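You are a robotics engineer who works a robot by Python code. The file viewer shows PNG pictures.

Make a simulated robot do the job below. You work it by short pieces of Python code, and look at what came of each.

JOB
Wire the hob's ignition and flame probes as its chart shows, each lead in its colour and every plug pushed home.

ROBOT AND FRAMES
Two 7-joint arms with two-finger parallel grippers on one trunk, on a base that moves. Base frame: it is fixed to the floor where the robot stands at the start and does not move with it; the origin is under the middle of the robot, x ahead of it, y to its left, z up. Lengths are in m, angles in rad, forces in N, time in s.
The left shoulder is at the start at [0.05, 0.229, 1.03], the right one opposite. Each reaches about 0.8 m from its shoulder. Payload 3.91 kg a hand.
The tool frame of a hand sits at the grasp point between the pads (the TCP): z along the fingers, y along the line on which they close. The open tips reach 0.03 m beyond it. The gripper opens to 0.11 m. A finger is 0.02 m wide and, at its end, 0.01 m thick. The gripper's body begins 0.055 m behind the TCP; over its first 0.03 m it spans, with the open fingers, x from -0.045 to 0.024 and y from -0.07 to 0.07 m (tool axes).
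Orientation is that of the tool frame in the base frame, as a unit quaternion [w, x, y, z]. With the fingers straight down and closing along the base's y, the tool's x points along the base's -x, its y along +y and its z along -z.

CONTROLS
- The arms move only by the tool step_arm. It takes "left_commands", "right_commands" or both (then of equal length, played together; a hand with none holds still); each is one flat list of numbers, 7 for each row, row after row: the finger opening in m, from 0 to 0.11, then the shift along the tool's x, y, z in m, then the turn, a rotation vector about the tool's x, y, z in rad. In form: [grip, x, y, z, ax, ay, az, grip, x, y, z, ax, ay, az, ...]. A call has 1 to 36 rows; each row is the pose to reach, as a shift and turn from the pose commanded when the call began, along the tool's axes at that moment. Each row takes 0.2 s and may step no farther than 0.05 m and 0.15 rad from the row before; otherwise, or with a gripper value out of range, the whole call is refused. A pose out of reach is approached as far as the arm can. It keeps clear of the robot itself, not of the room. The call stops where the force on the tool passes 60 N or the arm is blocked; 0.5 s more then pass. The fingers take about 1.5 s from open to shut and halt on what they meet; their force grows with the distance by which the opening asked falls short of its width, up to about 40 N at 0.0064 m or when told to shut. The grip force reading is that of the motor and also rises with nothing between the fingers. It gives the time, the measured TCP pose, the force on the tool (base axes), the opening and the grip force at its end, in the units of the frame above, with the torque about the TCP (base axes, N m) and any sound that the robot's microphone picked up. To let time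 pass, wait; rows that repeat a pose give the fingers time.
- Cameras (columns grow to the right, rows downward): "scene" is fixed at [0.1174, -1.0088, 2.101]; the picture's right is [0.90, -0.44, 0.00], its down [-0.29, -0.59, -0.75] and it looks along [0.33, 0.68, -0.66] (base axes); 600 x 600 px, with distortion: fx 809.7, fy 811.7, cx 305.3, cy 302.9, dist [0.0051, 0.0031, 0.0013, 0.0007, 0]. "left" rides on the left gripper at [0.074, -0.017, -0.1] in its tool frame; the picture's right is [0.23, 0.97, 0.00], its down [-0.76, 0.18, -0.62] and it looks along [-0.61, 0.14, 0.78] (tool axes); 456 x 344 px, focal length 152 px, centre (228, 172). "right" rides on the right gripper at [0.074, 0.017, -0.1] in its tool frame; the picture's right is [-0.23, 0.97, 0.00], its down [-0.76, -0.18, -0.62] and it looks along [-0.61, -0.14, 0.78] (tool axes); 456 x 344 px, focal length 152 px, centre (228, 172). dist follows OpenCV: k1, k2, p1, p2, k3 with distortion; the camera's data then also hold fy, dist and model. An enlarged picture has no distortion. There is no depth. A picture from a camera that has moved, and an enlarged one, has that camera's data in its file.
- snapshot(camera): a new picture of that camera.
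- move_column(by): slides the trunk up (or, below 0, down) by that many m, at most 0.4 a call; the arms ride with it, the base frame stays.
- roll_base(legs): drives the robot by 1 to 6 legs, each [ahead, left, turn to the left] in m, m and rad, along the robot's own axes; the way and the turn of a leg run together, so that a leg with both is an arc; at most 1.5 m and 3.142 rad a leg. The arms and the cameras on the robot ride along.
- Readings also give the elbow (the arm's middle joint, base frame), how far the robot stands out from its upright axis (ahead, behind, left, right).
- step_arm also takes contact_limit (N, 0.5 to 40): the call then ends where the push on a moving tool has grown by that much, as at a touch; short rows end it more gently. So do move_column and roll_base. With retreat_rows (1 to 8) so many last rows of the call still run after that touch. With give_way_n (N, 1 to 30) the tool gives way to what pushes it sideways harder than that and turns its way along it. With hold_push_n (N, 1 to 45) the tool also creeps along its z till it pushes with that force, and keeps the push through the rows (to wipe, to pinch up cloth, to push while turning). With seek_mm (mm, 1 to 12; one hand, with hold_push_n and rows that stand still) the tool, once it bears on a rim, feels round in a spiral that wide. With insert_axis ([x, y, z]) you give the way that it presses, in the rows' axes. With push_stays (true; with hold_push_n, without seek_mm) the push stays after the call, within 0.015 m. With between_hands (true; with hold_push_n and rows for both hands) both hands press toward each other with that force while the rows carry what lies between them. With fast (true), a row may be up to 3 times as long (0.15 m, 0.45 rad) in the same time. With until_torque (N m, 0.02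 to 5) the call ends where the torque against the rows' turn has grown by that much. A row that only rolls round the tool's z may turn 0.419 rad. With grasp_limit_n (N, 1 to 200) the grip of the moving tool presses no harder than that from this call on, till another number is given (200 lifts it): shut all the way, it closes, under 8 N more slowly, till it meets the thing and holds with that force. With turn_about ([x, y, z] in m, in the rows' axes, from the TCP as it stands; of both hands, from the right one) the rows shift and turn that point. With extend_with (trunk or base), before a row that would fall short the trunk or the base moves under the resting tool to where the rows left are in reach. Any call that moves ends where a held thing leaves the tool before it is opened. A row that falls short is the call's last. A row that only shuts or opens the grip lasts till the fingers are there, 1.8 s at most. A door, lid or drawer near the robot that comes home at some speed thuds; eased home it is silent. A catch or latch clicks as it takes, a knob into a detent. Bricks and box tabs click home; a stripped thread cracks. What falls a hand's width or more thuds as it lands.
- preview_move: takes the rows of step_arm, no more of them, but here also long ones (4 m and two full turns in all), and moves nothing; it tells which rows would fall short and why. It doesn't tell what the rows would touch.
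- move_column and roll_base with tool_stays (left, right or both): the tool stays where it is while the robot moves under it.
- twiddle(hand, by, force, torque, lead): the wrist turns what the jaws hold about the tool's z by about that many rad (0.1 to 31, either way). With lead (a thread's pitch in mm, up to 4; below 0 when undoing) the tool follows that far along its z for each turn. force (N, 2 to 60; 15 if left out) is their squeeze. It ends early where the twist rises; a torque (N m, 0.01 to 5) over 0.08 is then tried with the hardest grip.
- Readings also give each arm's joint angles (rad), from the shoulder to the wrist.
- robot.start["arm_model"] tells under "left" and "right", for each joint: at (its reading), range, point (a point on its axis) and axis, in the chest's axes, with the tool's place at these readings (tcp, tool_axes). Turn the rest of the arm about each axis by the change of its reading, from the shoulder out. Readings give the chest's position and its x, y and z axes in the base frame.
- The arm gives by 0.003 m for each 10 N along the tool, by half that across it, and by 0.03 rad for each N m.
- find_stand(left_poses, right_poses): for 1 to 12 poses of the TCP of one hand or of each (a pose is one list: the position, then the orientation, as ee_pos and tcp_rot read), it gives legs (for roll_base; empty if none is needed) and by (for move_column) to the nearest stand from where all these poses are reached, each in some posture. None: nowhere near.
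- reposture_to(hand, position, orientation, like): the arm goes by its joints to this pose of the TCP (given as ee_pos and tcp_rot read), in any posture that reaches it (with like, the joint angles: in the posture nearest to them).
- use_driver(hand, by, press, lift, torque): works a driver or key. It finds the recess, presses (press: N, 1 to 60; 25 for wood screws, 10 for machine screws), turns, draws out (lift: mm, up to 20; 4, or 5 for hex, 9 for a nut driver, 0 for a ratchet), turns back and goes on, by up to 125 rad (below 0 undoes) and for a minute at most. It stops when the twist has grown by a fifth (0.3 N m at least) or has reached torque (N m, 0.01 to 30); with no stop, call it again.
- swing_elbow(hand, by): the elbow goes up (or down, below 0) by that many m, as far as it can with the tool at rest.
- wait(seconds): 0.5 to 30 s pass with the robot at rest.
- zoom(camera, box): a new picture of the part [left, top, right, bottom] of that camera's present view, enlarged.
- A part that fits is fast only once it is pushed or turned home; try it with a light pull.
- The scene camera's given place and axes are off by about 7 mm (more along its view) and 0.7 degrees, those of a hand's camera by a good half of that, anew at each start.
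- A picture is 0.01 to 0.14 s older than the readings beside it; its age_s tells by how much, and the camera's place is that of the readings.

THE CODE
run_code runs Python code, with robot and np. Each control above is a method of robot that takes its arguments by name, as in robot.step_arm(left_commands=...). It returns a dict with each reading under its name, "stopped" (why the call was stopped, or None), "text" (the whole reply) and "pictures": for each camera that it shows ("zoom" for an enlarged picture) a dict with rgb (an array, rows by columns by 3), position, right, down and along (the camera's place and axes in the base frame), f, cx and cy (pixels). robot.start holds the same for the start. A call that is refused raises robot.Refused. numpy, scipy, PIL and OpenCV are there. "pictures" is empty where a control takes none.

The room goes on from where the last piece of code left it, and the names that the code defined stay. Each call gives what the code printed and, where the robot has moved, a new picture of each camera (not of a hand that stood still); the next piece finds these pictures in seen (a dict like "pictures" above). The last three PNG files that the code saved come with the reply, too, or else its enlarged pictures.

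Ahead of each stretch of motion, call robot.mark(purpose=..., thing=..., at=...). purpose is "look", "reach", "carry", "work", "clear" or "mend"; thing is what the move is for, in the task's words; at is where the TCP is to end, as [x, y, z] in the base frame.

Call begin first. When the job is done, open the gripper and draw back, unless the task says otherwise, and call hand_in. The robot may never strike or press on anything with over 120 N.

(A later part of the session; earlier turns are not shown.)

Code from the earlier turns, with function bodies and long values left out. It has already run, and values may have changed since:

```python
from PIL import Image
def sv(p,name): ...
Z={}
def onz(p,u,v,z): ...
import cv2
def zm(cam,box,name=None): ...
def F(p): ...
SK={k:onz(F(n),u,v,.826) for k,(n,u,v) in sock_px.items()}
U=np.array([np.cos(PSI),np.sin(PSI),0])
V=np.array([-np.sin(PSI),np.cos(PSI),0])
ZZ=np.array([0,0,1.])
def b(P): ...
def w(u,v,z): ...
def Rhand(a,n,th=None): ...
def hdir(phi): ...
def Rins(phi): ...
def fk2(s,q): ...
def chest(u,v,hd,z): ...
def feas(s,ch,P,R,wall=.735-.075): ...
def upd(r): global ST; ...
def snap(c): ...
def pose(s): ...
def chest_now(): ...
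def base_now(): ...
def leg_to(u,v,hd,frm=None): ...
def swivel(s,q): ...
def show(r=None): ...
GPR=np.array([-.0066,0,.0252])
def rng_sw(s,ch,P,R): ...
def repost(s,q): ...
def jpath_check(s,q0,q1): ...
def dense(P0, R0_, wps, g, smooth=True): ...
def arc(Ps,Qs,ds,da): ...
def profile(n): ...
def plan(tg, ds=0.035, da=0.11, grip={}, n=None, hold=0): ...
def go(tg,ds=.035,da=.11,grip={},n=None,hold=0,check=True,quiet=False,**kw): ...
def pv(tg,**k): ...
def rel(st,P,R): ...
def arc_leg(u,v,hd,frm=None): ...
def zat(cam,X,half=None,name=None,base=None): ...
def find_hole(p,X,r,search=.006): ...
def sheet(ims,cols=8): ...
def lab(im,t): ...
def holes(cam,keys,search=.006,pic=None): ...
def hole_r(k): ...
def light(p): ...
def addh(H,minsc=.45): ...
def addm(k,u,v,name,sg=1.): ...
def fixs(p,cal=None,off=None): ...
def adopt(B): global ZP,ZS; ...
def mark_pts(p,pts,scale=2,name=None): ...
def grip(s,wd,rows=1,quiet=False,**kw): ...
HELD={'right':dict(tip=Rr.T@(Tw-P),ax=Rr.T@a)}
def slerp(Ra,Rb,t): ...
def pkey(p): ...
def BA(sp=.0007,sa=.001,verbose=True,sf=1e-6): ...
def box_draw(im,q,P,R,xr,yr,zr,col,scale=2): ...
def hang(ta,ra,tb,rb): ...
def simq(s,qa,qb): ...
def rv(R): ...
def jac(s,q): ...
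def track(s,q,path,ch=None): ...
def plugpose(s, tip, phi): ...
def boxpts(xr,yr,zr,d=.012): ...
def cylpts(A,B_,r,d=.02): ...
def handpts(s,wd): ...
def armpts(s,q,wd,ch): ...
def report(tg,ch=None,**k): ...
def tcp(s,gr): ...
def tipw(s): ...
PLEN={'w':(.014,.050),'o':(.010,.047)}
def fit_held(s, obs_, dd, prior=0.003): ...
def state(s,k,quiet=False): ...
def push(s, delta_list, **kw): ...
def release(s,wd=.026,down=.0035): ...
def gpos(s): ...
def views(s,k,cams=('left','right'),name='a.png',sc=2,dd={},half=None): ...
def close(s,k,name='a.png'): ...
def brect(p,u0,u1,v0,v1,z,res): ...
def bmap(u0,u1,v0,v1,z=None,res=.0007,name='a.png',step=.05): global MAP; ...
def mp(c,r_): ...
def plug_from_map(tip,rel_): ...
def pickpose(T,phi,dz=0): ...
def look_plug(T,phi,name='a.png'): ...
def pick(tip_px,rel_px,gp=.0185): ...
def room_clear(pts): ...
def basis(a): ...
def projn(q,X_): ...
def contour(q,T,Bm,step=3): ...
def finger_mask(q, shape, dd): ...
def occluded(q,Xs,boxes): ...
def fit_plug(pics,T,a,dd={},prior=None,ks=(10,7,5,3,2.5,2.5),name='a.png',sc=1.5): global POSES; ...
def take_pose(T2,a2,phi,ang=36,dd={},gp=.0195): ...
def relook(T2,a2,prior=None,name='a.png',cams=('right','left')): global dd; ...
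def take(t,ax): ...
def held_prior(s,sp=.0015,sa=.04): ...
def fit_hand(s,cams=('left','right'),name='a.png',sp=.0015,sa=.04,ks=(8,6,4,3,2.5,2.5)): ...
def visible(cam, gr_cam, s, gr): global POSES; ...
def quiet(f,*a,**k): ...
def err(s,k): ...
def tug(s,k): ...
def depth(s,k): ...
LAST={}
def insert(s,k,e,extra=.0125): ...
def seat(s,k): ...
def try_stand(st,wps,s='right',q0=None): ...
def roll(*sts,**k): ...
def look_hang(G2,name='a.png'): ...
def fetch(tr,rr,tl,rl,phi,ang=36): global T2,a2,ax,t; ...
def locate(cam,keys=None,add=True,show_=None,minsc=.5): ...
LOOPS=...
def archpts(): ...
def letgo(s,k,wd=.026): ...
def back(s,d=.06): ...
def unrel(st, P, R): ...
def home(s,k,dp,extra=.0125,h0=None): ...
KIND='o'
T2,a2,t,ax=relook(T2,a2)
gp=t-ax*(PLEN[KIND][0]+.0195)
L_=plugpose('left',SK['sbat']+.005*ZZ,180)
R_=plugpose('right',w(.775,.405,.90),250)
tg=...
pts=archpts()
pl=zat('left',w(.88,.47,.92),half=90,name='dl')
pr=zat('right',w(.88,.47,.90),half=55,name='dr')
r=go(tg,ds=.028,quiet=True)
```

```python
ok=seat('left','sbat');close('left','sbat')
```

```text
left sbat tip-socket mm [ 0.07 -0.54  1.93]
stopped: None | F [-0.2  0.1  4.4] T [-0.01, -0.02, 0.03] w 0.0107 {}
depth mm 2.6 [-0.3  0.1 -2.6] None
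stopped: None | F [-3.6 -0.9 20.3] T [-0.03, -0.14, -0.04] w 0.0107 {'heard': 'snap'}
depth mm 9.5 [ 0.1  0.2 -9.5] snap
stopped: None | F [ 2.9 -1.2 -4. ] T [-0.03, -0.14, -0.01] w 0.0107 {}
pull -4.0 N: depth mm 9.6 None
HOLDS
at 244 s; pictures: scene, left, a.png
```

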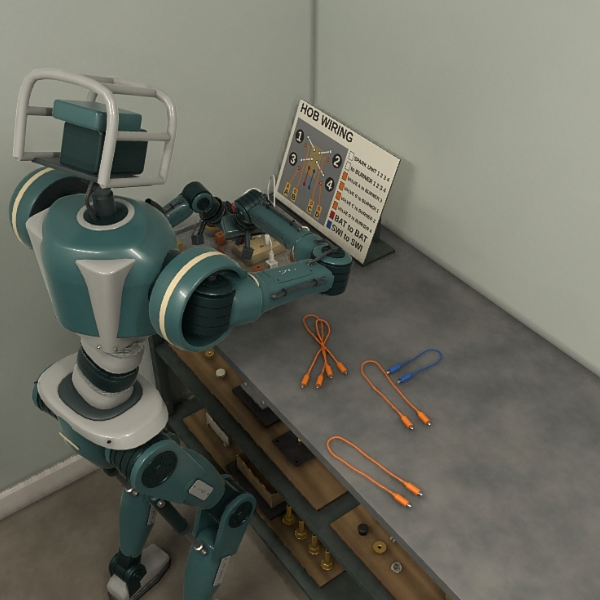

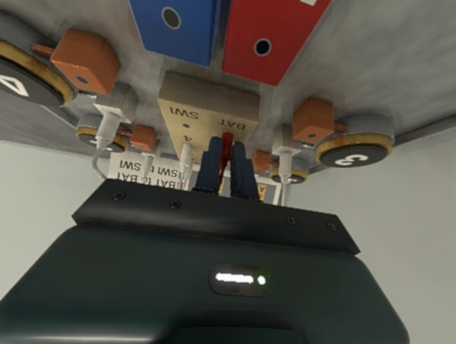

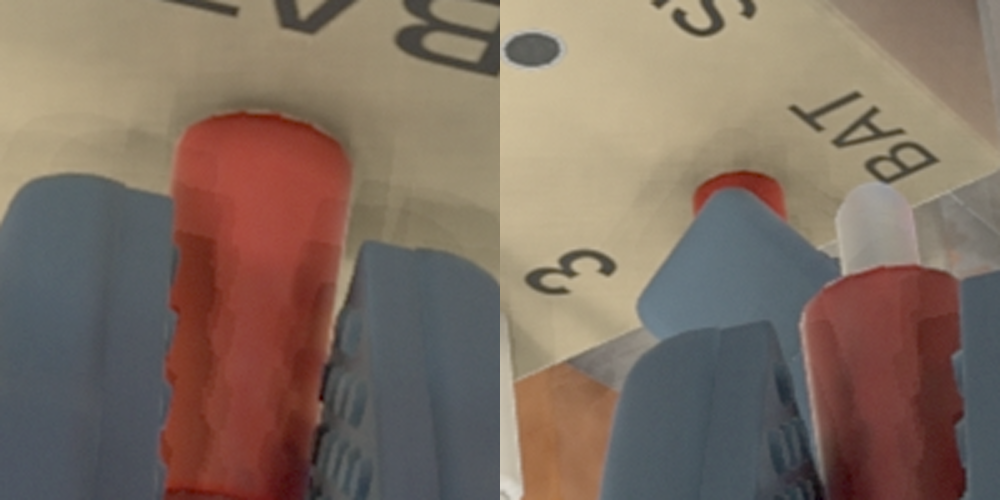

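```python
def insert(s,k,e,extra=.0125):
    pl=PLEN[KIND][0];lat=-e*[1,1,0];d1=.011 if KIND=='w' else .008
    robot.mark(purpose='work',thing='plug into socket '+k,at=(pose(s)[0]+lat-ZZ*(e[2]+pl)).tolist())
    n=int(np.ceil((e[2]+d1)/.002))
    r=push(s,[lat-ZZ*min(.001,max(0,e[2]-.003))]+[lat-ZZ*z for z in np.linspace(0,e[2]+d1,n+1)[1:]],contact_limit=8)
    dp=depth(s,k);print('depth mm %.1f'%(dp*1000),(b(LAST['e'])*1000).round(1),r.get('heard'));h0=r.get('heard')
    if dp<.002: print('ON THE RIM');return False
    return home(s,k,dp,extra,h0)
letgo('left','sbat');G_,R_=gpos('left')
L_=(w(.705,.575,.935),Rins(172));Rt=plugpose('right',SK['bat']+.006*ZZ,252)
print(visible('left',L_,'right',Rt))
tg={'left':[(G_-.04*R_[:,2],R_),(w(.77,.555,.93),Rins(176)),L_],'right':[plugpose('right',SK['bat']+.05*ZZ-.085*V+.008*U,251),plugpose('right',SK['bat']+.02*ZZ-.02*V,252),Rt]}
report(tg,ds=.02)
```

```text
released None 0.026 [-0.8, 0.3, -0.8] None
[1 1 1 0 0 1 1]
every row is in reach
left rows 12 {'wall': 0.064, 'chart': 0.222, 'bench': 0.057, 'hob': 0.011, 'plugs': 0.005, 'arch': 0.045} q end [ 0.1   0.63  0.14  2.11  0.82 -1.56 -0.08] sw 36 margin 0.40
right rows 12 {'wall': 0.212, 'chart': 0.295, 'bench': 0.064, 'hob': 0.018, 'plugs': 0.063, 'arch': 0.058} q end [ 1.18 -0.21 -1.6   1.02  1.04 -0.83  0.3 ] sw 76 margin 0.19
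arm-arm [0.033, 0.028, 0.03, 0.038, 0.041, 0.041, 0.043, 0.05, 0.055, 0.052, 0.053, 0.052]
span [0.14, 0.12, 0.1, 0.1, 0.09, 0.09, 0.1, 0.1, 0.1, 0.1, 0.11, 0.12]
at 245 s; pictures: scene, left
```

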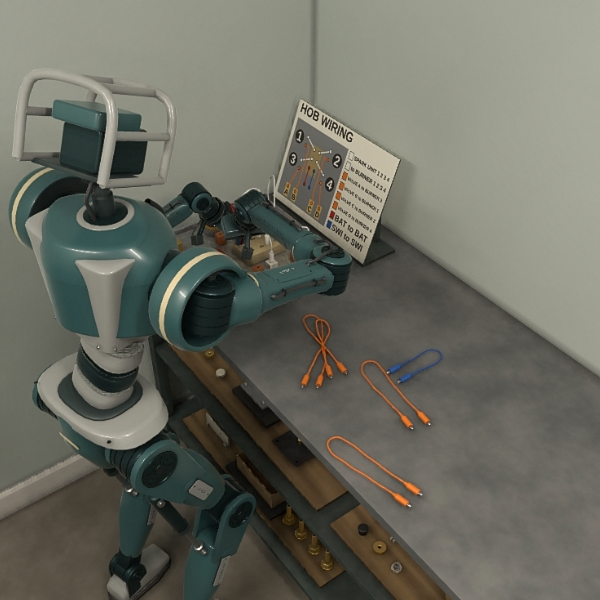

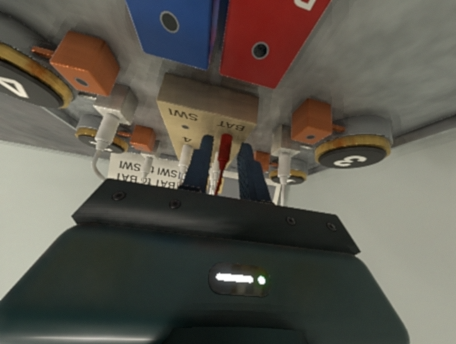

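```python
t_=pv({'left':tg['left'],'right':tg['right']+[plugpose('right',SK['bat']-.024*ZZ,252)]},ds=.02);print(t_);assert 'every row' in t_
robot.mark(purpose='carry',thing='red lead to the battery socket',at=tcp('right',Rt))
r=go(tg,ds=.02,quiet=True);print(r['stopped'],r['left_contact_force'],r['right_contact_force'])
dd={c:quiet(locate,c) for c in('left','right')};T,a=fit_hand('right',name='b.png');e=err('right','bat')
```

```text
every row is in reach
None [0.0, 0.9, -0.7] [-0.7, -0.7, -0.8]
plug tip [0.7603 0.5113 0.8291] axis [ 0.027  0.036 -0.999] inliers 137/171 sd [0.13 0.13 0.1 ] [0.3 0.3]
right held tip [ 8.  -0.1 49.4] was [ 9.6  0.  46.8] angle 32.6 was 34.9 ay -0.011
right bat tip-socket mm [1.09 4.46 4.37]
at 247 s; pictures: scene, right, left, b.png
```

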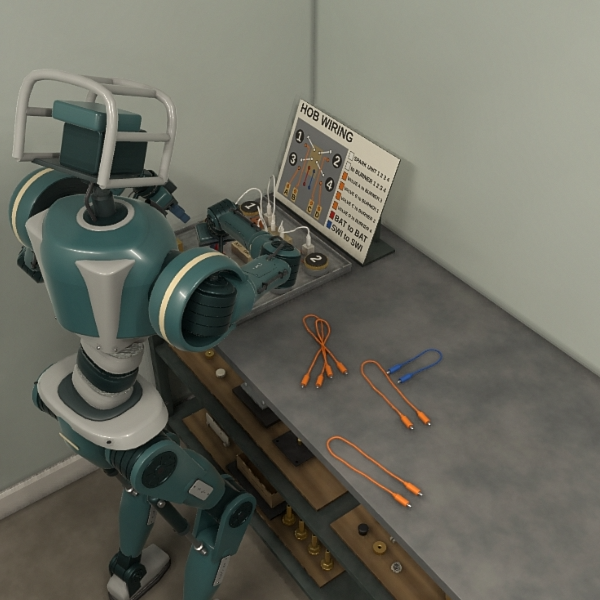

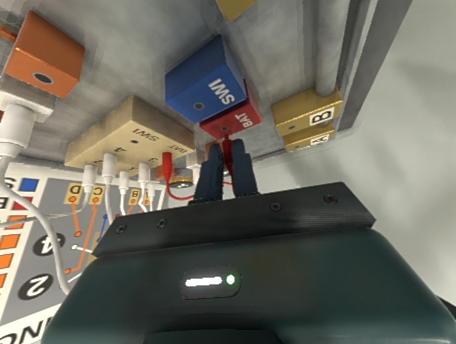

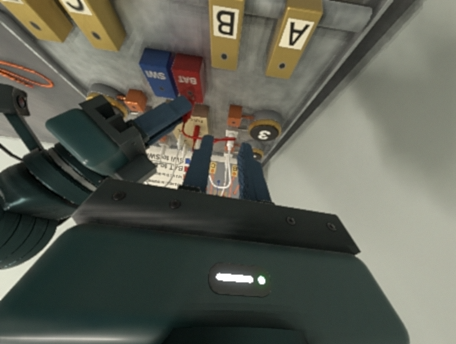

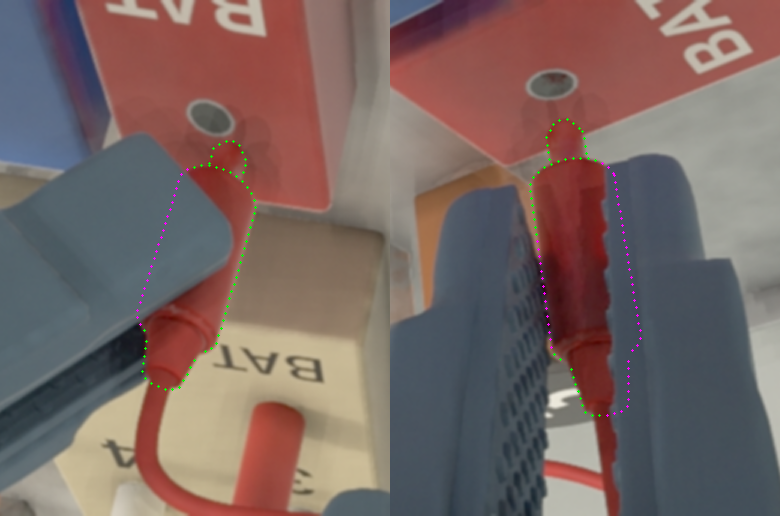

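```python
def plumb(s,k,phi,h=.004):
    robot.mark(purpose='work',thing='plug into socket '+k,at=tcp(s,plugpose(s,SK[k]-PLEN[KIND][0]*ZZ,phi)))
    go({s:[plugpose(s,SK[k]+h*ZZ-dd[s],phi)]},ds=.008,quiet=True)
plumb('right','bat',252,.0035)
ok=seat('right','bat');close('right','bat')
if ok: letgo('right','bat',.028);back('right')
```

```text
right bat tip-socket mm [-1.03 -0.46  4.03]
right bat tip-socket mm [0.69 0.37 2.61]
stopped: None | F [-0.9 -1.   6.7] T [0.09, -0.03, 0.01] w 0.0107 {}
depth mm 3.7 [-0.  -0.4 -3.7] None
stopped: None | F [ 0.2 -2.7 20.7] T [0.29, -0.06, -0.03] w 0.0107 {'heard': 'snap'}
depth mm 9.5 [ 0.1  0.2 -9.5] snap
stopped: None | F [ 1.3  4.7 -3.3] T [0.1, 0.0, 0.0] w 0.0107 {}
pull -3.3 N: depth mm 9.5 None
HOLDS
released None 0.0282 [-0.8, -0.5, -0.7] None
back None [0.0, -0.9, -0.7] None
at 256 s; pictures: scene, right, a.png
```

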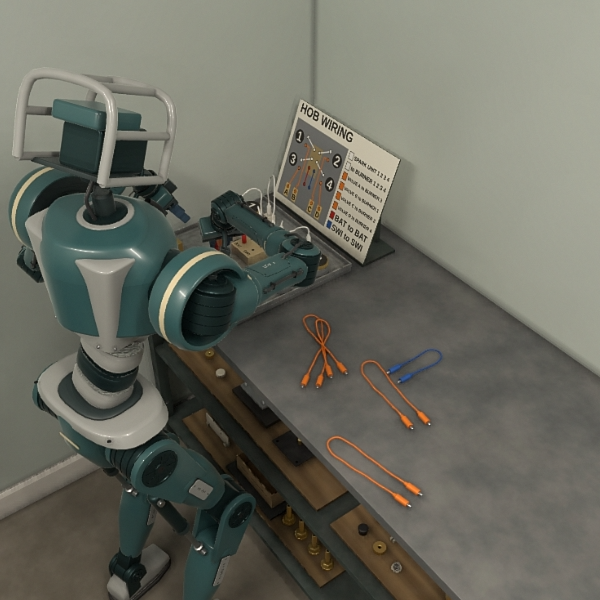

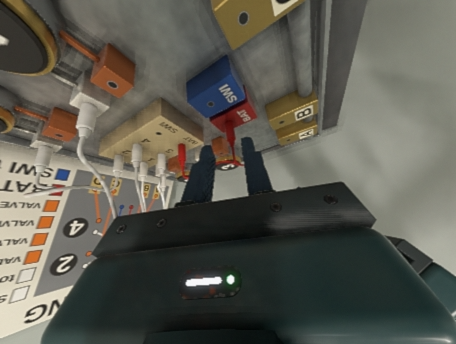

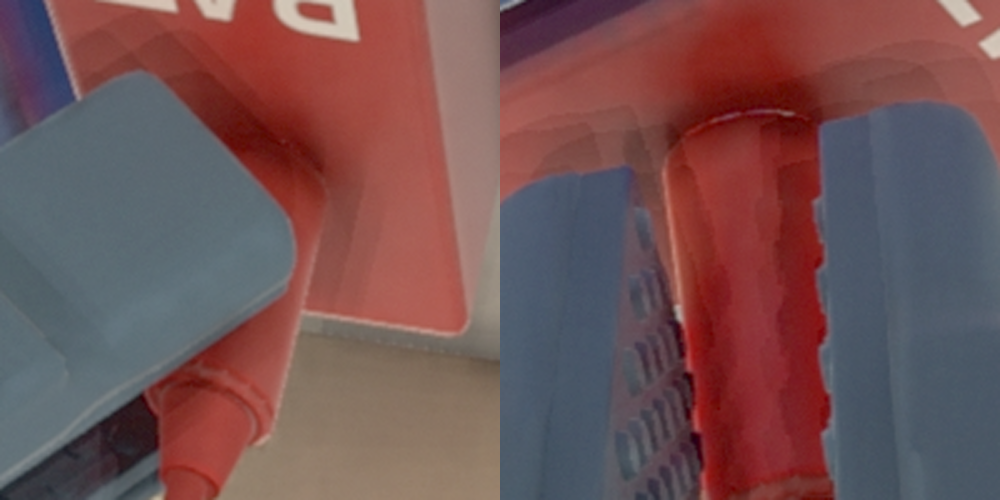

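```python
LOOPS.append([SK['bat']+.036*ZZ,SK['bat']+.06*ZZ+.01*V,w(.79,.59,.885),w(.83,.57,.885),SK['sbat']+.06*ZZ+.01*V,SK['sbat']+.036*ZZ])
T,phi=plug_from_map((581,250),(580,184))
def pickpose(T,phi,dz=0,th=55):
    a=hdir(phi);R=Rhand(a,ZZ,np.radians(th));G=T-a*(PLEN[KIND][0]+.0185);G[2]=.7868
    s_,c_=np.sin(np.radians(th)),np.cos(np.radians(th));g_=np.array([-.01+.0056*s_-.002*c_,0,.03-.0056*c_-.002*s_])
    return G+R@(GPR-g_)+dz*ZZ,R
for th in(55,50):
  Gp,Rp=pickpose(T,phi,0,th)
  for st in((.312,.10,45),(.312,.05,55),(.312,.0,55),(.312,.0,65),(.312,-.05,65)):
    ch=chest(*st,1.2);o=[x for x in feas('right',ch,Gp-Rp@GPR,Rp) if x[1][5]<0];print(th,st,[(x[0],round(x[1][5],2),round(x[1][3],2)) for x in o[::2]])
```

```text
tip [ 0.855  -0.1067  0.7874] L 0.0462 phi 180.9
55 (0.312, 0.1, 45) []
55 (0.312, 0.05, 55) [(150, np.float64(-1.84), np.float64(0.47))]
55 (0.312, 0.0, 55) [(140, np.float64(-1.83), np.float64(0.53)), (160, np.float64(-1.78), np.float64(0.53))]
55 (0.312, 0.0, 65) [(130, np.float64(-1.82), np.float64(0.66)), (150, np.float64(-1.75), np.float64(0.66))]
55 (0.312, -0.05, 65) [(120, np.float64(-1.84), np.float64(0.68)), (140, np.float64(-1.75), np.float64(0.68)), (160, np.float64(-1.7), np.float64(0.68))]
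50 (0.312, 0.1, 45) [(130, np.float64(-1.84), np.float64(0.46)), (150, np.float64(-1.78), np.float64(0.46))]
50 (0.312, 0.05, 55) [(110, np.float64(-1.85), np.float64(0.72)), (130, np.float64(-1.74), np.float64(0.72)), (150, np.float64(-1.65), np.float64(0.72))]
50 (0.312, 0.0, 55) [(110, np.float64(-1.82), np.float64(0.76)), (130, np.float64(-1.71), np.float64(0.76)), (150, np.float64(-1.63), np.float64(0.76))]
50 (0.312, 0.0, 65) [(110, np.float64(-1.81), np.float64(0.85)), (130, np.float64(-1.69), np.float64(0.85)), (150, np.float64(-1.59), np.float64(0.85))]
50 (0.312, -0.05, 65) [(100, np.float64(-1.85), np.float64(0.87)), (120, np.float64(-1.71), np.float64(0.87)), (140, np.float64(-1.61), np.float64(0.87)), (160, np.float64(-1.54), np.float64(0.87))]
at 256 s; pictures: none, as the robot has not moved
```

```python
st=(.312,.03,55);th=48;Gp,Rp=pickpose(T,phi,.025,th)
G_,R_=gpos('right')
tg={'right':[(G_+w(-.015,-.04,.05),R_),unrel(st,Gp+.10*ZZ-.03*U,Rp)],'left':[(w(.70,.50,.955),Rins(170)),(w(.73,.27,.955),Rins(160))]}
report(tg,ds=.045,da=.14)
print(pv({'right':tg['right']+[unrel(st,Gp,Rp),unrel(st,Gp-.026*ZZ,Rp)],'left':tg['left']},ds=.05,da=.15))
print([b(x[0]) for x in tg['right']])
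```

```text
every row is in reach
left rows 20 {'wall': 0.07, 'chart': 0.352, 'bench': 0.141, 'hob': 0.096, 'plugs': 0.089, 'arch': 0.07} q end [ 0.42  0.15 -0.67  2.2   0.29 -1.8   0.31] sw 22 margin 0.20
right rows 20 {'wall': 0.254, 'chart': 0.315, 'bench': 0.111, 'hob': 0.065, 'plugs': 0.056, 'arch': 0.053} q end [ 0.94  1.65 -1.47  1.35  2.2  -1.78  0.53] sw 116 margin 0.22
arm-arm [0.068, 0.069, 0.088, 0.109, 0.131, 0.153, 0.176, 0.2, 0.226, 0.252, 0.28, 0.309, 0.338, 0.365, 0.385, 0.373, 0.36, 0.347, 0.336, 0.331]
span [0.12, 0.12, 0.14, 0.17, 0.19, 0.22, 0.25, 0.27, 0.3, 0.33, 0.36, 0.39, 0.41, 0.44, 0.47, 0.5, 0.52, 0.55, 0.57, 0.58]
every row is in reach
[array([0.7353, 0.4337, 0.9419]), array([ 0.6302, -0.3032,  0.9119])]
at 256 s; pictures: scene
```

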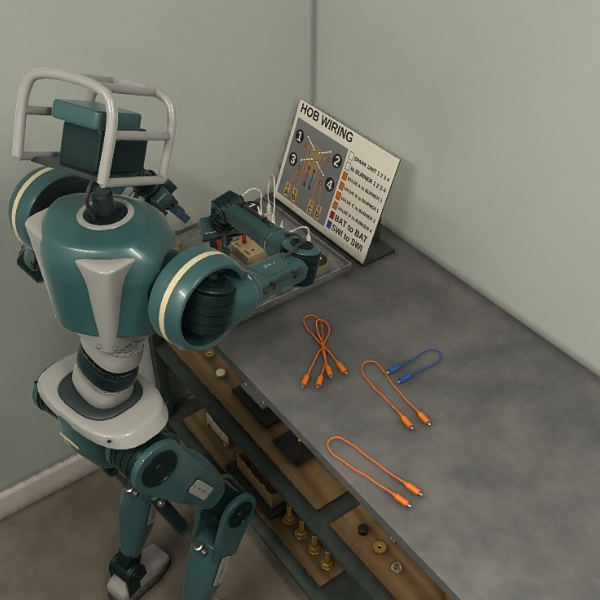

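```python
robot.mark(purpose='reach',thing='blue lead',at=tcp('right',(Gp,Rp)))
r=go(tg,ds=.045,da=.14,grip={'right':.03,'left':.04},quiet=True);print(r['stopped'],r['time'])
sv(zm('scene',[190,165,335,310],'hob'),'b.png')
r=roll(st);print(r['time'])
```

```text
None 260.6
rolled None None [ 0.314  0.028 54.868]
262.9
at 263 s; pictures: scene, right, left, b.png
```

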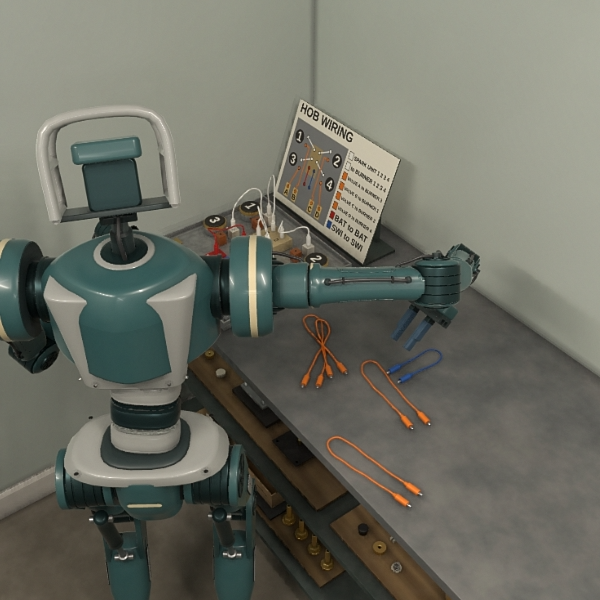

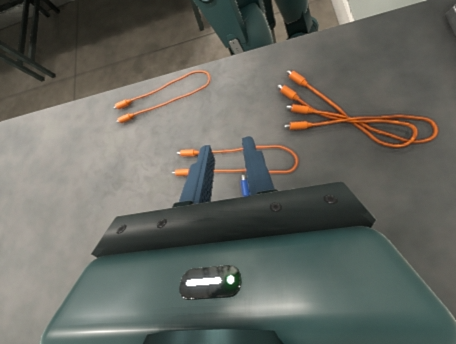

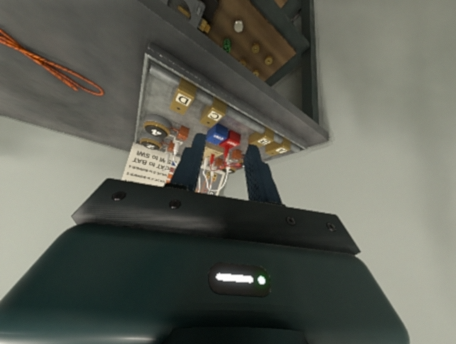

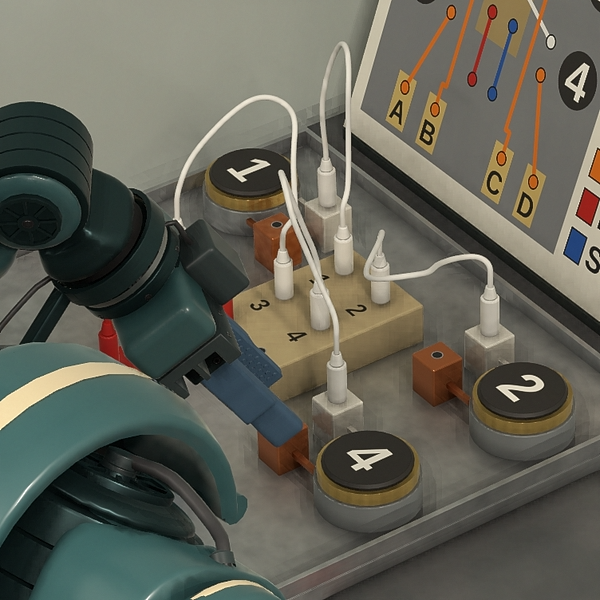

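```python
r=go({'right':[(Gp+.03*ZZ,Rp),(Gp,Rp)]},ds=.025);look_plug(T,phi);sv(zm('scene',[185,180,285,280],'hob2'),'b.png')
```

```text
stopped: None t 264.6
left tcp_b [0.5276 0.3771 0.972 ] F [0.1, -0.4, -0.3] w 0.0402 g 0.2 q [ 0.42  0.16 -0.66  2.21  0.31 -1.81  0.31] sw 22 elb [0.207 0.337 0.918]
right tcp_b [ 0.8965 -0.107   0.8325] F [-0.5, -0.1, 0.3] w 0.03 g 0.0 q [ 0.77  1.37 -1.49  0.96  2.2  -1.71  0.33] sw 124 elb [ 0.808 -0.189  1.136]
base [ 0.313  0.028 54.754] chest z 1.1946 out [0.445, 0.295, 0.334, 0.724]
at 265 s; pictures: scene, right, a.png, b.png
```

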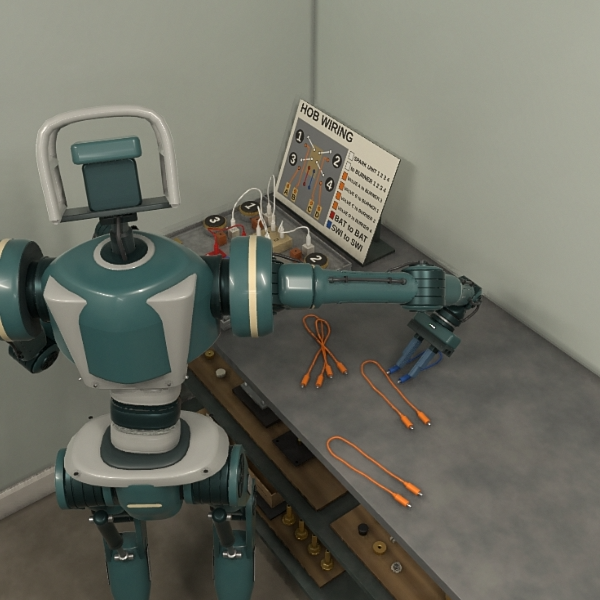

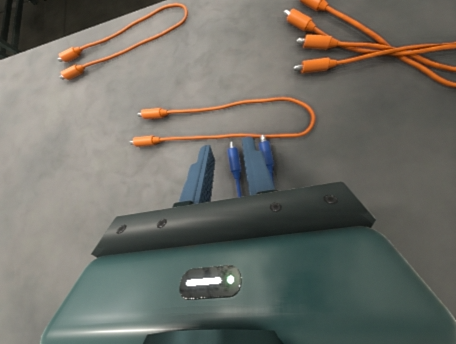

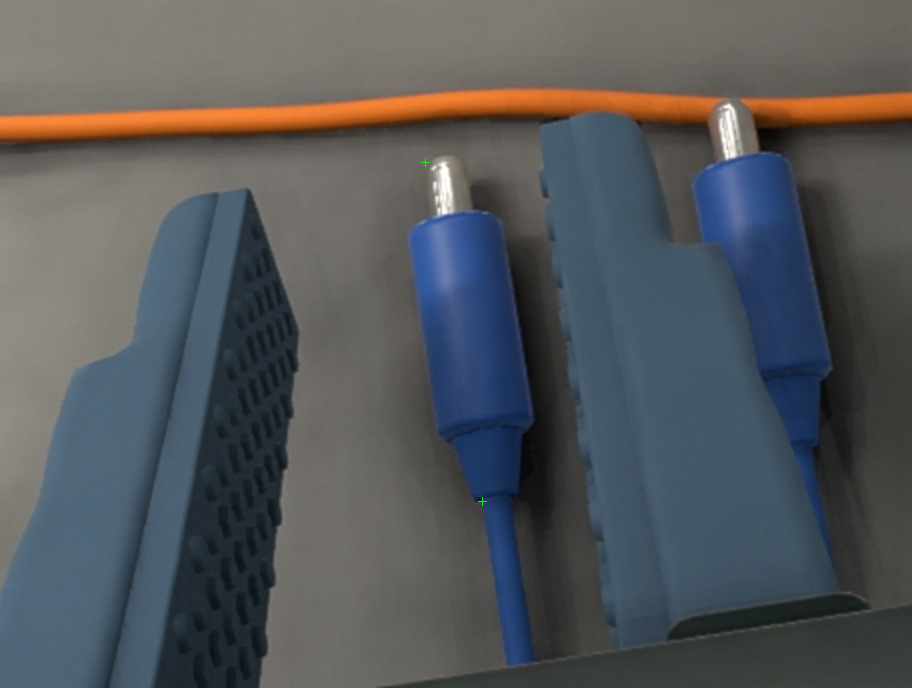

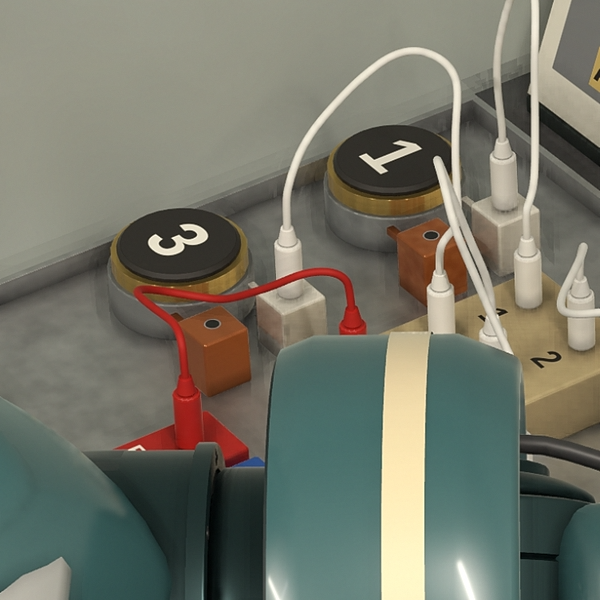

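```python
def pick(tip_px,rel_px,th=55):
    q=F('pk');T=onz(q,tip_px[0]/2,tip_px[1]/2,ZP);d=T-onz(q,rel_px[0]/2,rel_px[1]/2,ZP);phi=np.degrees(np.arctan2(d@V,d@U))%360
    print('tip',b(T),'L %.4f phi %.1f'%(np.linalg.norm(d),phi));a=hdir(phi)
    G,R=pickpose(T,phi,0.0002,th)
    r=go({'right':[(G+.008*ZZ,R),(G,R)]},ds=.007,contact_limit=3,quiet=True);print('down:',r['stopped'])
    r=grip('right',0.,quiet=True);print('width',r['right_gripper_width'],'grip',r['right_grip_force'],'F',r['right_contact_force'])
    P,Rr=pose('right');print('C1 z %.4f'%(P+Rr@[-.01,0,.03])[2]);t=Rr.T@(T-P);t[1]=0;ax=Rr.T@a;ax[1]=0
    HELD['right']=dict(tip=t,ax=ax/np.linalg.norm(ax));print(HELD['right'])
    T_,a_=tipw('right');p=zat('right',T_-.025*a_,half=50,name='pk');mark_pts(p,[T_,T_-PLEN[KIND][1]*a_],scale=1,name='a.png');return G,R,a
G,R,a=pick((445,156),(498,498),48)
HB=(.312,.17,12)
Rb=unrel(HB,np.zeros(3),plugpose('right',np.zeros(3),266)[1])[1]
tg={'right':[(G+.03*ZZ,R),(w(.87,-.09,.93),slerp(R,Rb,.3)),(w(.84,-.03,1.06),slerp(R,Rb,.6)),unrel(HB,w(.82,.10,1.12),plugpose('right',np.zeros(3),264)[1]),unrel(HB,w(.80,.205,1.125),plugpose('right',np.zeros(3),266)[1])]}
print([b(x[0]) for x in tg['right']]);report(tg,ds=.03,da=.12)
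```

```text
tip [ 0.8548 -0.1039  0.7874] L 0.0457 phi 179.9
down: None
width 0.0107 grip 40.5 F [0.3, -0.2, -0.1]
C1 z 0.7813
{'tip': array([0.0117, 0.    , 0.0449]), 'ax': array([0.6707, 0.    , 0.7417])}
[array([ 0.8821, -0.104 ,  0.8171]), array([ 0.87, -0.09,  0.93]), array([ 0.84, -0.03,  1.06]), array([0.7337, 0.3216, 1.12  ]), array([0.6477, 0.385 , 1.125 ])]
every row is in reach
right rows 31 {'wall': 0.331, 'chart': 9.0, 'bench': 0.012, 'hob': 0.276, 'plugs': 0.274, 'arch': 0.211} q end [ 1.4   0.78 -1.07  1.83  1.74 -1.26 -0.27] sw 71 margin 0.31
arm-arm [0.324, 0.325, 0.327, 0.329, 0.331, 0.333, 0.335, 0.337, 0.339, 0.341, 0.342, 0.343, 0.344, 0.345, 0.344, 0.342, 0.34, 0.337, 0.331, 0.308, 0.286, 0.265, 0.247, 0.23, 0.217, 0.206, 0.188, 0.165, 0.144, 0.13, 0.123]
at 267 s; pictures: scene, right, a.png
```

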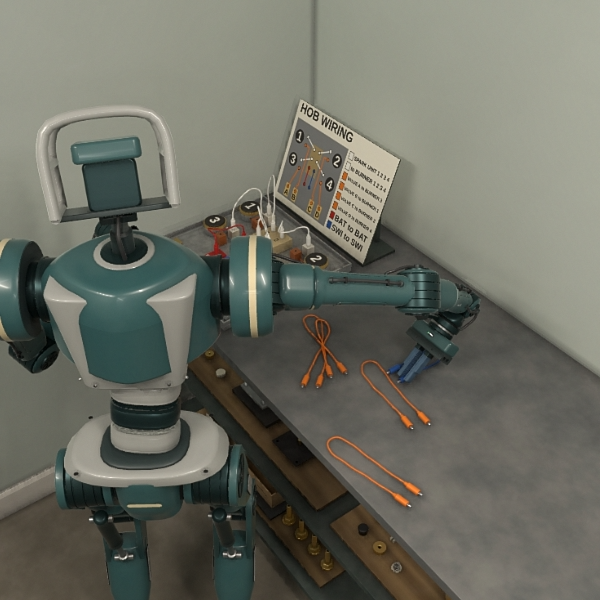

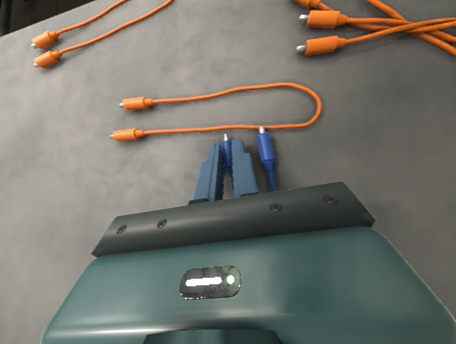

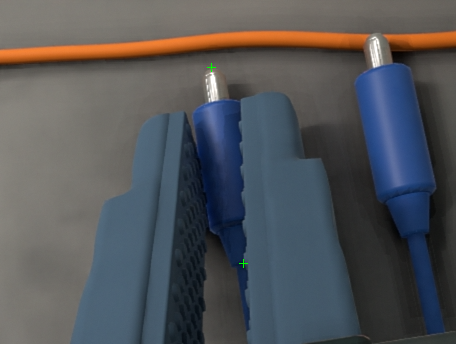

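```python
robot.mark(purpose='carry',thing='blue lead',at=tcp('right',tg['right'][-1]))
r=go(tg,ds=.03,da=.12,quiet=True);print(r['stopped'])
```

```text
None
at 274 s; pictures: scene, right
```

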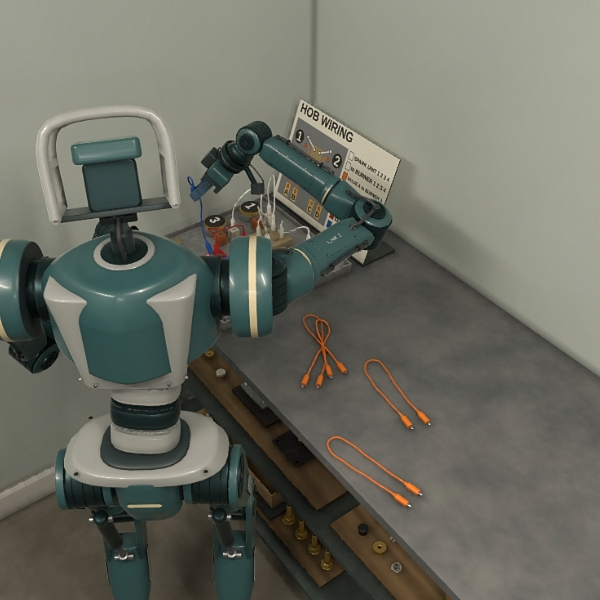

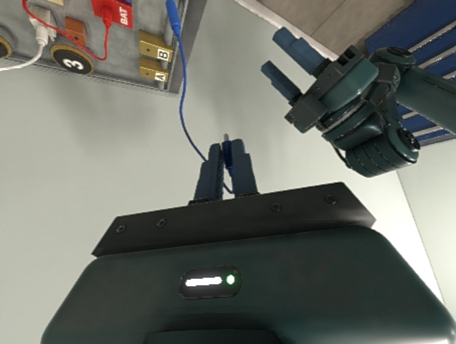

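```python
look_hang(w(.64,.405,.95))
```

```text
at 276 s; pictures: a.png
```

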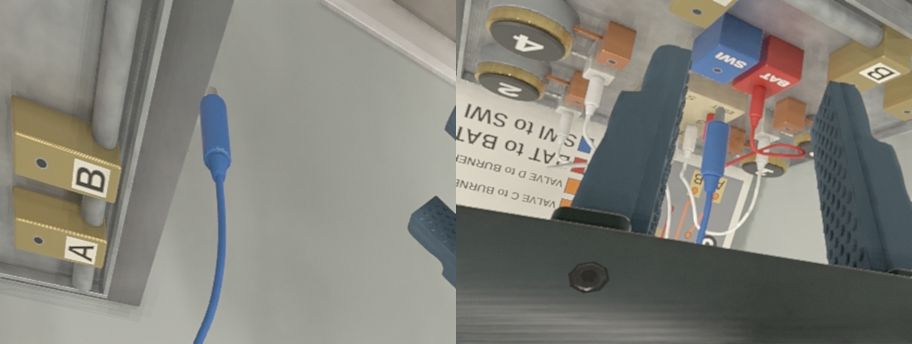

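```python
ok=fetch((212,87),(219,181),(720,108),(710,191),203)
if ok:
    robot.mark(purpose='carry',thing='blue lead to the SWI sockets',at=tcp('left',plugpose('left',SK['sswi']+.006*ZZ,186)))
    print(arc_leg(*HB))
```

```text
tip [0.6379 0.4167 0.9119] [0.0004 0.0004] relief [0.6391 0.4207 0.9564] [0.0007 0.0007] L 0.0448 axis [-0.0286 -0.0883 -0.9957]
fit moved it by [ 1.4  1.4 -0.7] axis [-0.033 -0.054 -0.998]
left located by [('A', 0.6), ('B', 0.2), ('C', 0.7), ('D', 0.7), ('swi', 0.1), ('o2', 1.1), ('o4', 0.6)] shift mm [ 0.05 -0.19  0.96]
right located by [('A', 0.3), ('B', 0.3), ('o3', 0.6)] shift mm [1.63 0.11 0.01]
plug tip [0.637  0.418  0.9115] axis [-0.051 -0.058 -0.997] inliers 162/241 sd [0.18 0.16 0.13] [0.4 0.3]
in left hand: tip [17.4  0.8 42.2] angle 37.0 ay 0.003 grip pt [-0.   0.7 19. ]
width 0.0107 39.6
[0.0785686205251414, 0.12177600674634348, -0.7461922659192958]
at 279 s; pictures: scene, left, b.png, a.png
```

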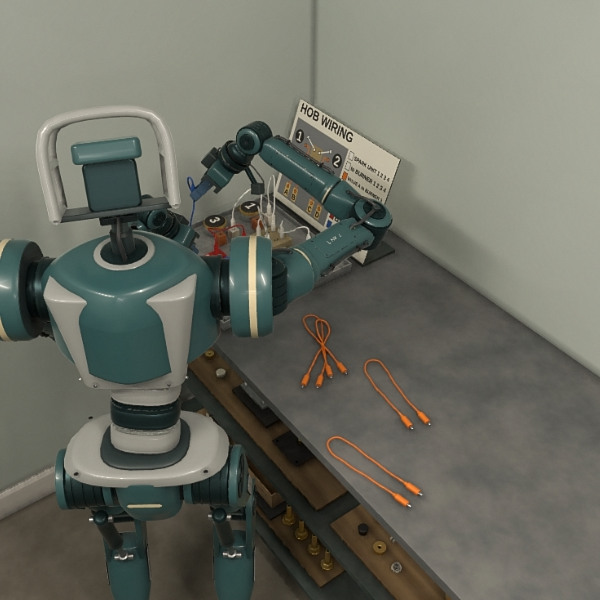

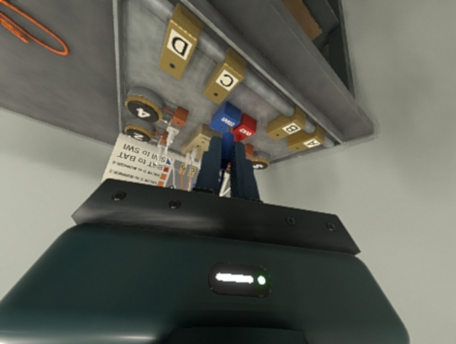

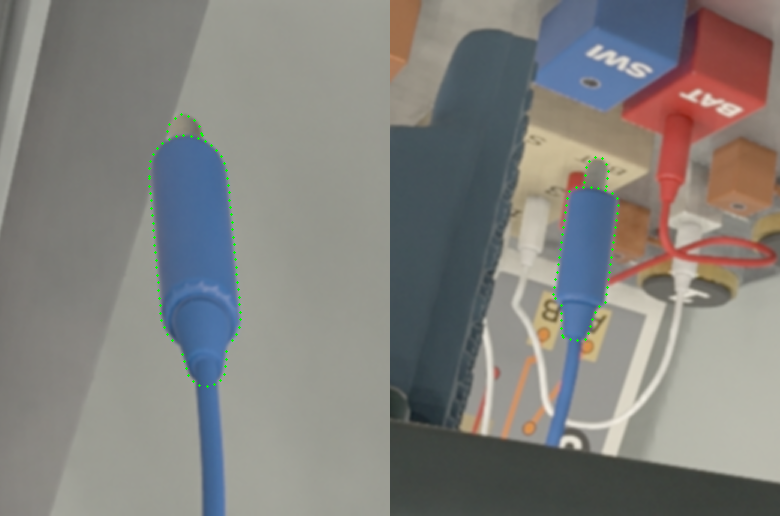

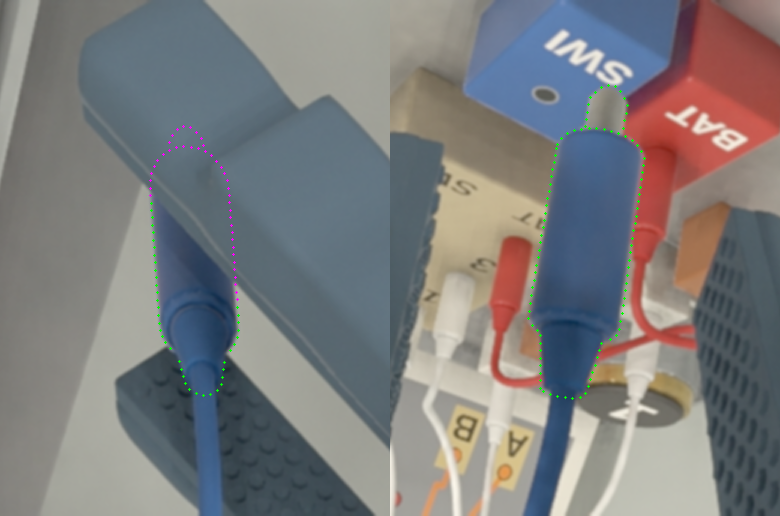

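```python
r=roll(HB);print(r['time'])
L_=plugpose('left',SK['sswi']+.007*ZZ,184);R_=plugpose('right',w(.79,.355,.905),252)
print(visible('right',R_,'left',L_),visible('left',L_,'right',R_))
tg={'left':[plugpose('left',w(.785,.36,.925),170),plugpose('left',SK['sswi']+.08*ZZ-.05*U-.015*V,182),plugpose('left',SK['sswi']+.025*ZZ-.005*U,184),L_],'right':[(w(.795,.22,1.09),plugpose('right',ZZ,262)[1]),(w(.79,.30,1.0),plugpose('right',ZZ,255)[1]),R_]}
report(tg,ds=.03)
```

```text
rolled None None [ 0.312  0.172 12.068]
281.5
[1 1 1 0 0 0 0] [0 0 0 0 0 0 0]
every row is in reach
left rows 12 {'wall': 0.136, 'chart': 0.215, 'bench': 0.066, 'hob': 0.02, 'plugs': 0.019, 'arch': 0.022} q end [ 0.45  0.27 -0.4   1.66  0.26 -1.34  0.28] sw 25 margin 0.32
right rows 12 {'wall': 0.364, 'chart': 0.292, 'bench': 0.137, 'hob': 0.091, 'plugs': 0.091, 'arch': 0.067} q end [ 1.16  0.39 -1.41  1.7   1.01 -0.9   0.28] sw 74 margin 0.60
arm-arm [0.05, 0.047, 0.046, 0.045, 0.046, 0.051, 0.06, 0.07, 0.065, 0.054, 0.044, 0.039]
span [0.18, 0.16, 0.15, 0.14, 0.13, 0.13, 0.14, 0.15, 0.15, 0.14, 0.14, 0.14]
at 282 s; pictures: scene, right, left
```

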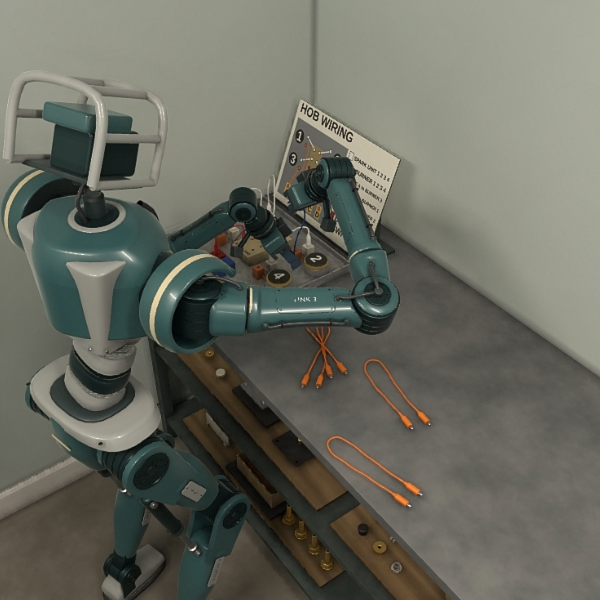

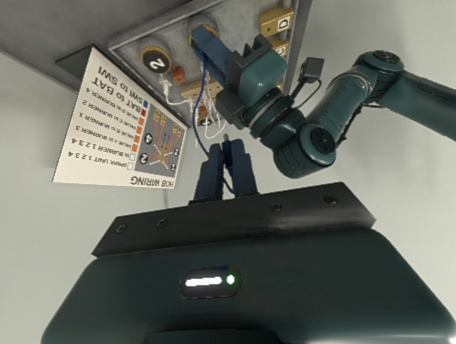

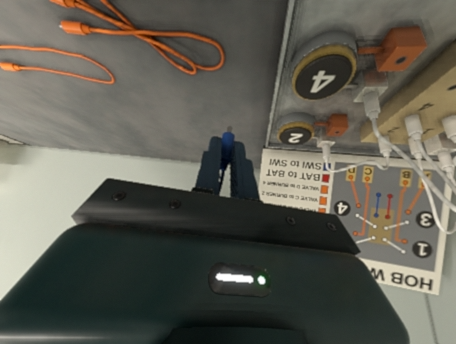

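```python
r=go(tg,ds=.028,quiet=True);print(r['stopped'])
dd={c:locate(c) for c in('left','right')};T,a=fit_hand('left');e=err('left','sswi')
```

```text
None
left located by [('swi', 0.7), ('o3', 2.9), ('sswi', 0.6), ('o4', 1.1)] shift mm [0.54 0.87 0.95]
right located by [('B', 2.1), ('C', 0.5), ('swi', 0.5), ('sswi', 0.4), ('o2', 1.7), ('o4', 0.9)] shift mm [-0.38  0.53 -0.56]
plug tip [0.8472 0.4645 0.8309] axis [-0.002  0.003 -1.   ] inliers 110/124 sd [0.36 0.21 0.17] [0.9 1.1]
left held tip [17.3 -0.1 42.6] was [17.4  0.  42.2] angle 37.0 was 37.0 ay 0.002
left sswi tip-socket mm [ 0.89 -0.42  6.01]
at 285 s; pictures: scene, right, left, a.png
```

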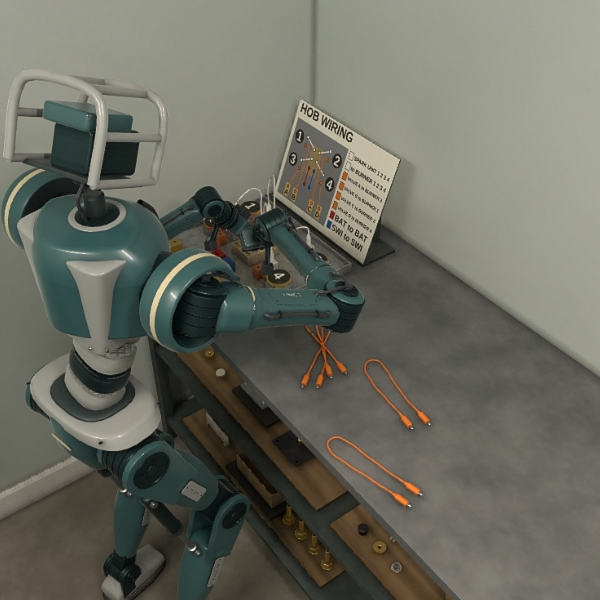

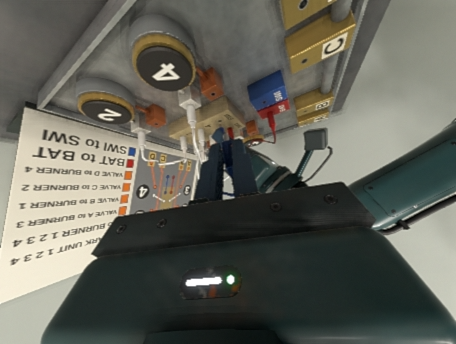

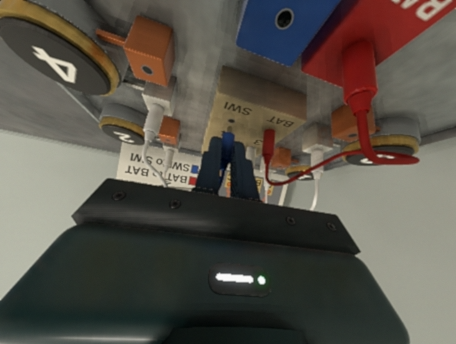

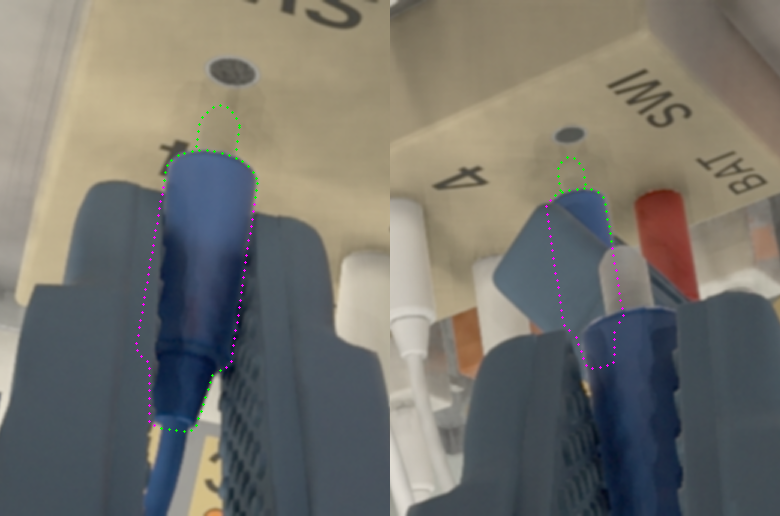

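```python
ok=seat('left','sswi');close('left','sswi')
if ok:
    letgo('left','sswi');G_,R_=gpos('left')
    L_=(w(.69,.52,.945),Rins(170));Rt=plugpose('right',SK['swi']+.007*ZZ,255)
    print(visible('left',L_,'right',Rt))
    tg={'left':[(G_-.045*R_[:,2],R_),(w(.77,.49,.945),Rins(178)),L_],'right':[plugpose('right',SK['swi']+.06*ZZ-.09*V+.015*U,253),plugpose('right',SK['swi']+.02*ZZ-.02*V,255),Rt]}
    report(tg,ds=.02)
```

```text
left sswi tip-socket mm [ 0.89 -0.42  6.01]
left sswi tip-socket mm [ 0.84 -0.31  2.72]
stopped: None | F [-0.5  0.8  6.6] T [0.02, -0.04, 0.02] w 0.0107 {}
depth mm 4.1 [ 0.1  0.1 -4.1] None
stopped: None | F [-2.4  1.4 18.3] T [0.1, -0.03, 0.02] w 0.0107 {'heard': 'snap'}
depth mm 9.6 [ 0.3  0.1 -9.6] snap
stopped: None | F [ 2.4  2.2 -4.5] T [0.05, -0.09, 0.03] w 0.0107 {}
pull -4.5 N: depth mm 9.7 None
HOLDS
released None 0.0259 [0.3, -0.2, 0.4] None
[1 1 0 0 0 1 1]
every row is in reach
left rows 13 {'wall': 0.063, 'chart': 0.214, 'bench': 0.053, 'hob': 0.008, 'plugs': 0.004, 'arch': 0.012} q end [ 0.13  0.61 -0.01  2.24  0.74 -1.61  0.07] sw 36 margin 0.27
right rows 13 {'wall': 0.255, 'chart': 0.293, 'bench': 0.064, 'hob': 0.018, 'plugs': 0.028, 'arch': 0.035} q end [ 1.06  0.03 -1.48  1.29  0.91 -0.77  0.22] sw 68 margin 0.43
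arm-arm [0.036, 0.03, 0.024, 0.031, 0.042, 0.042, 0.042, 0.051, 0.058, 0.053, 0.054, 0.057, 0.056]
span [0.15, 0.13, 0.11, 0.1, 0.09, 0.08, 0.09, 0.09, 0.09, 0.1, 0.11, 0.12, 0.12]
at 291 s; pictures: scene, left, a.png
```

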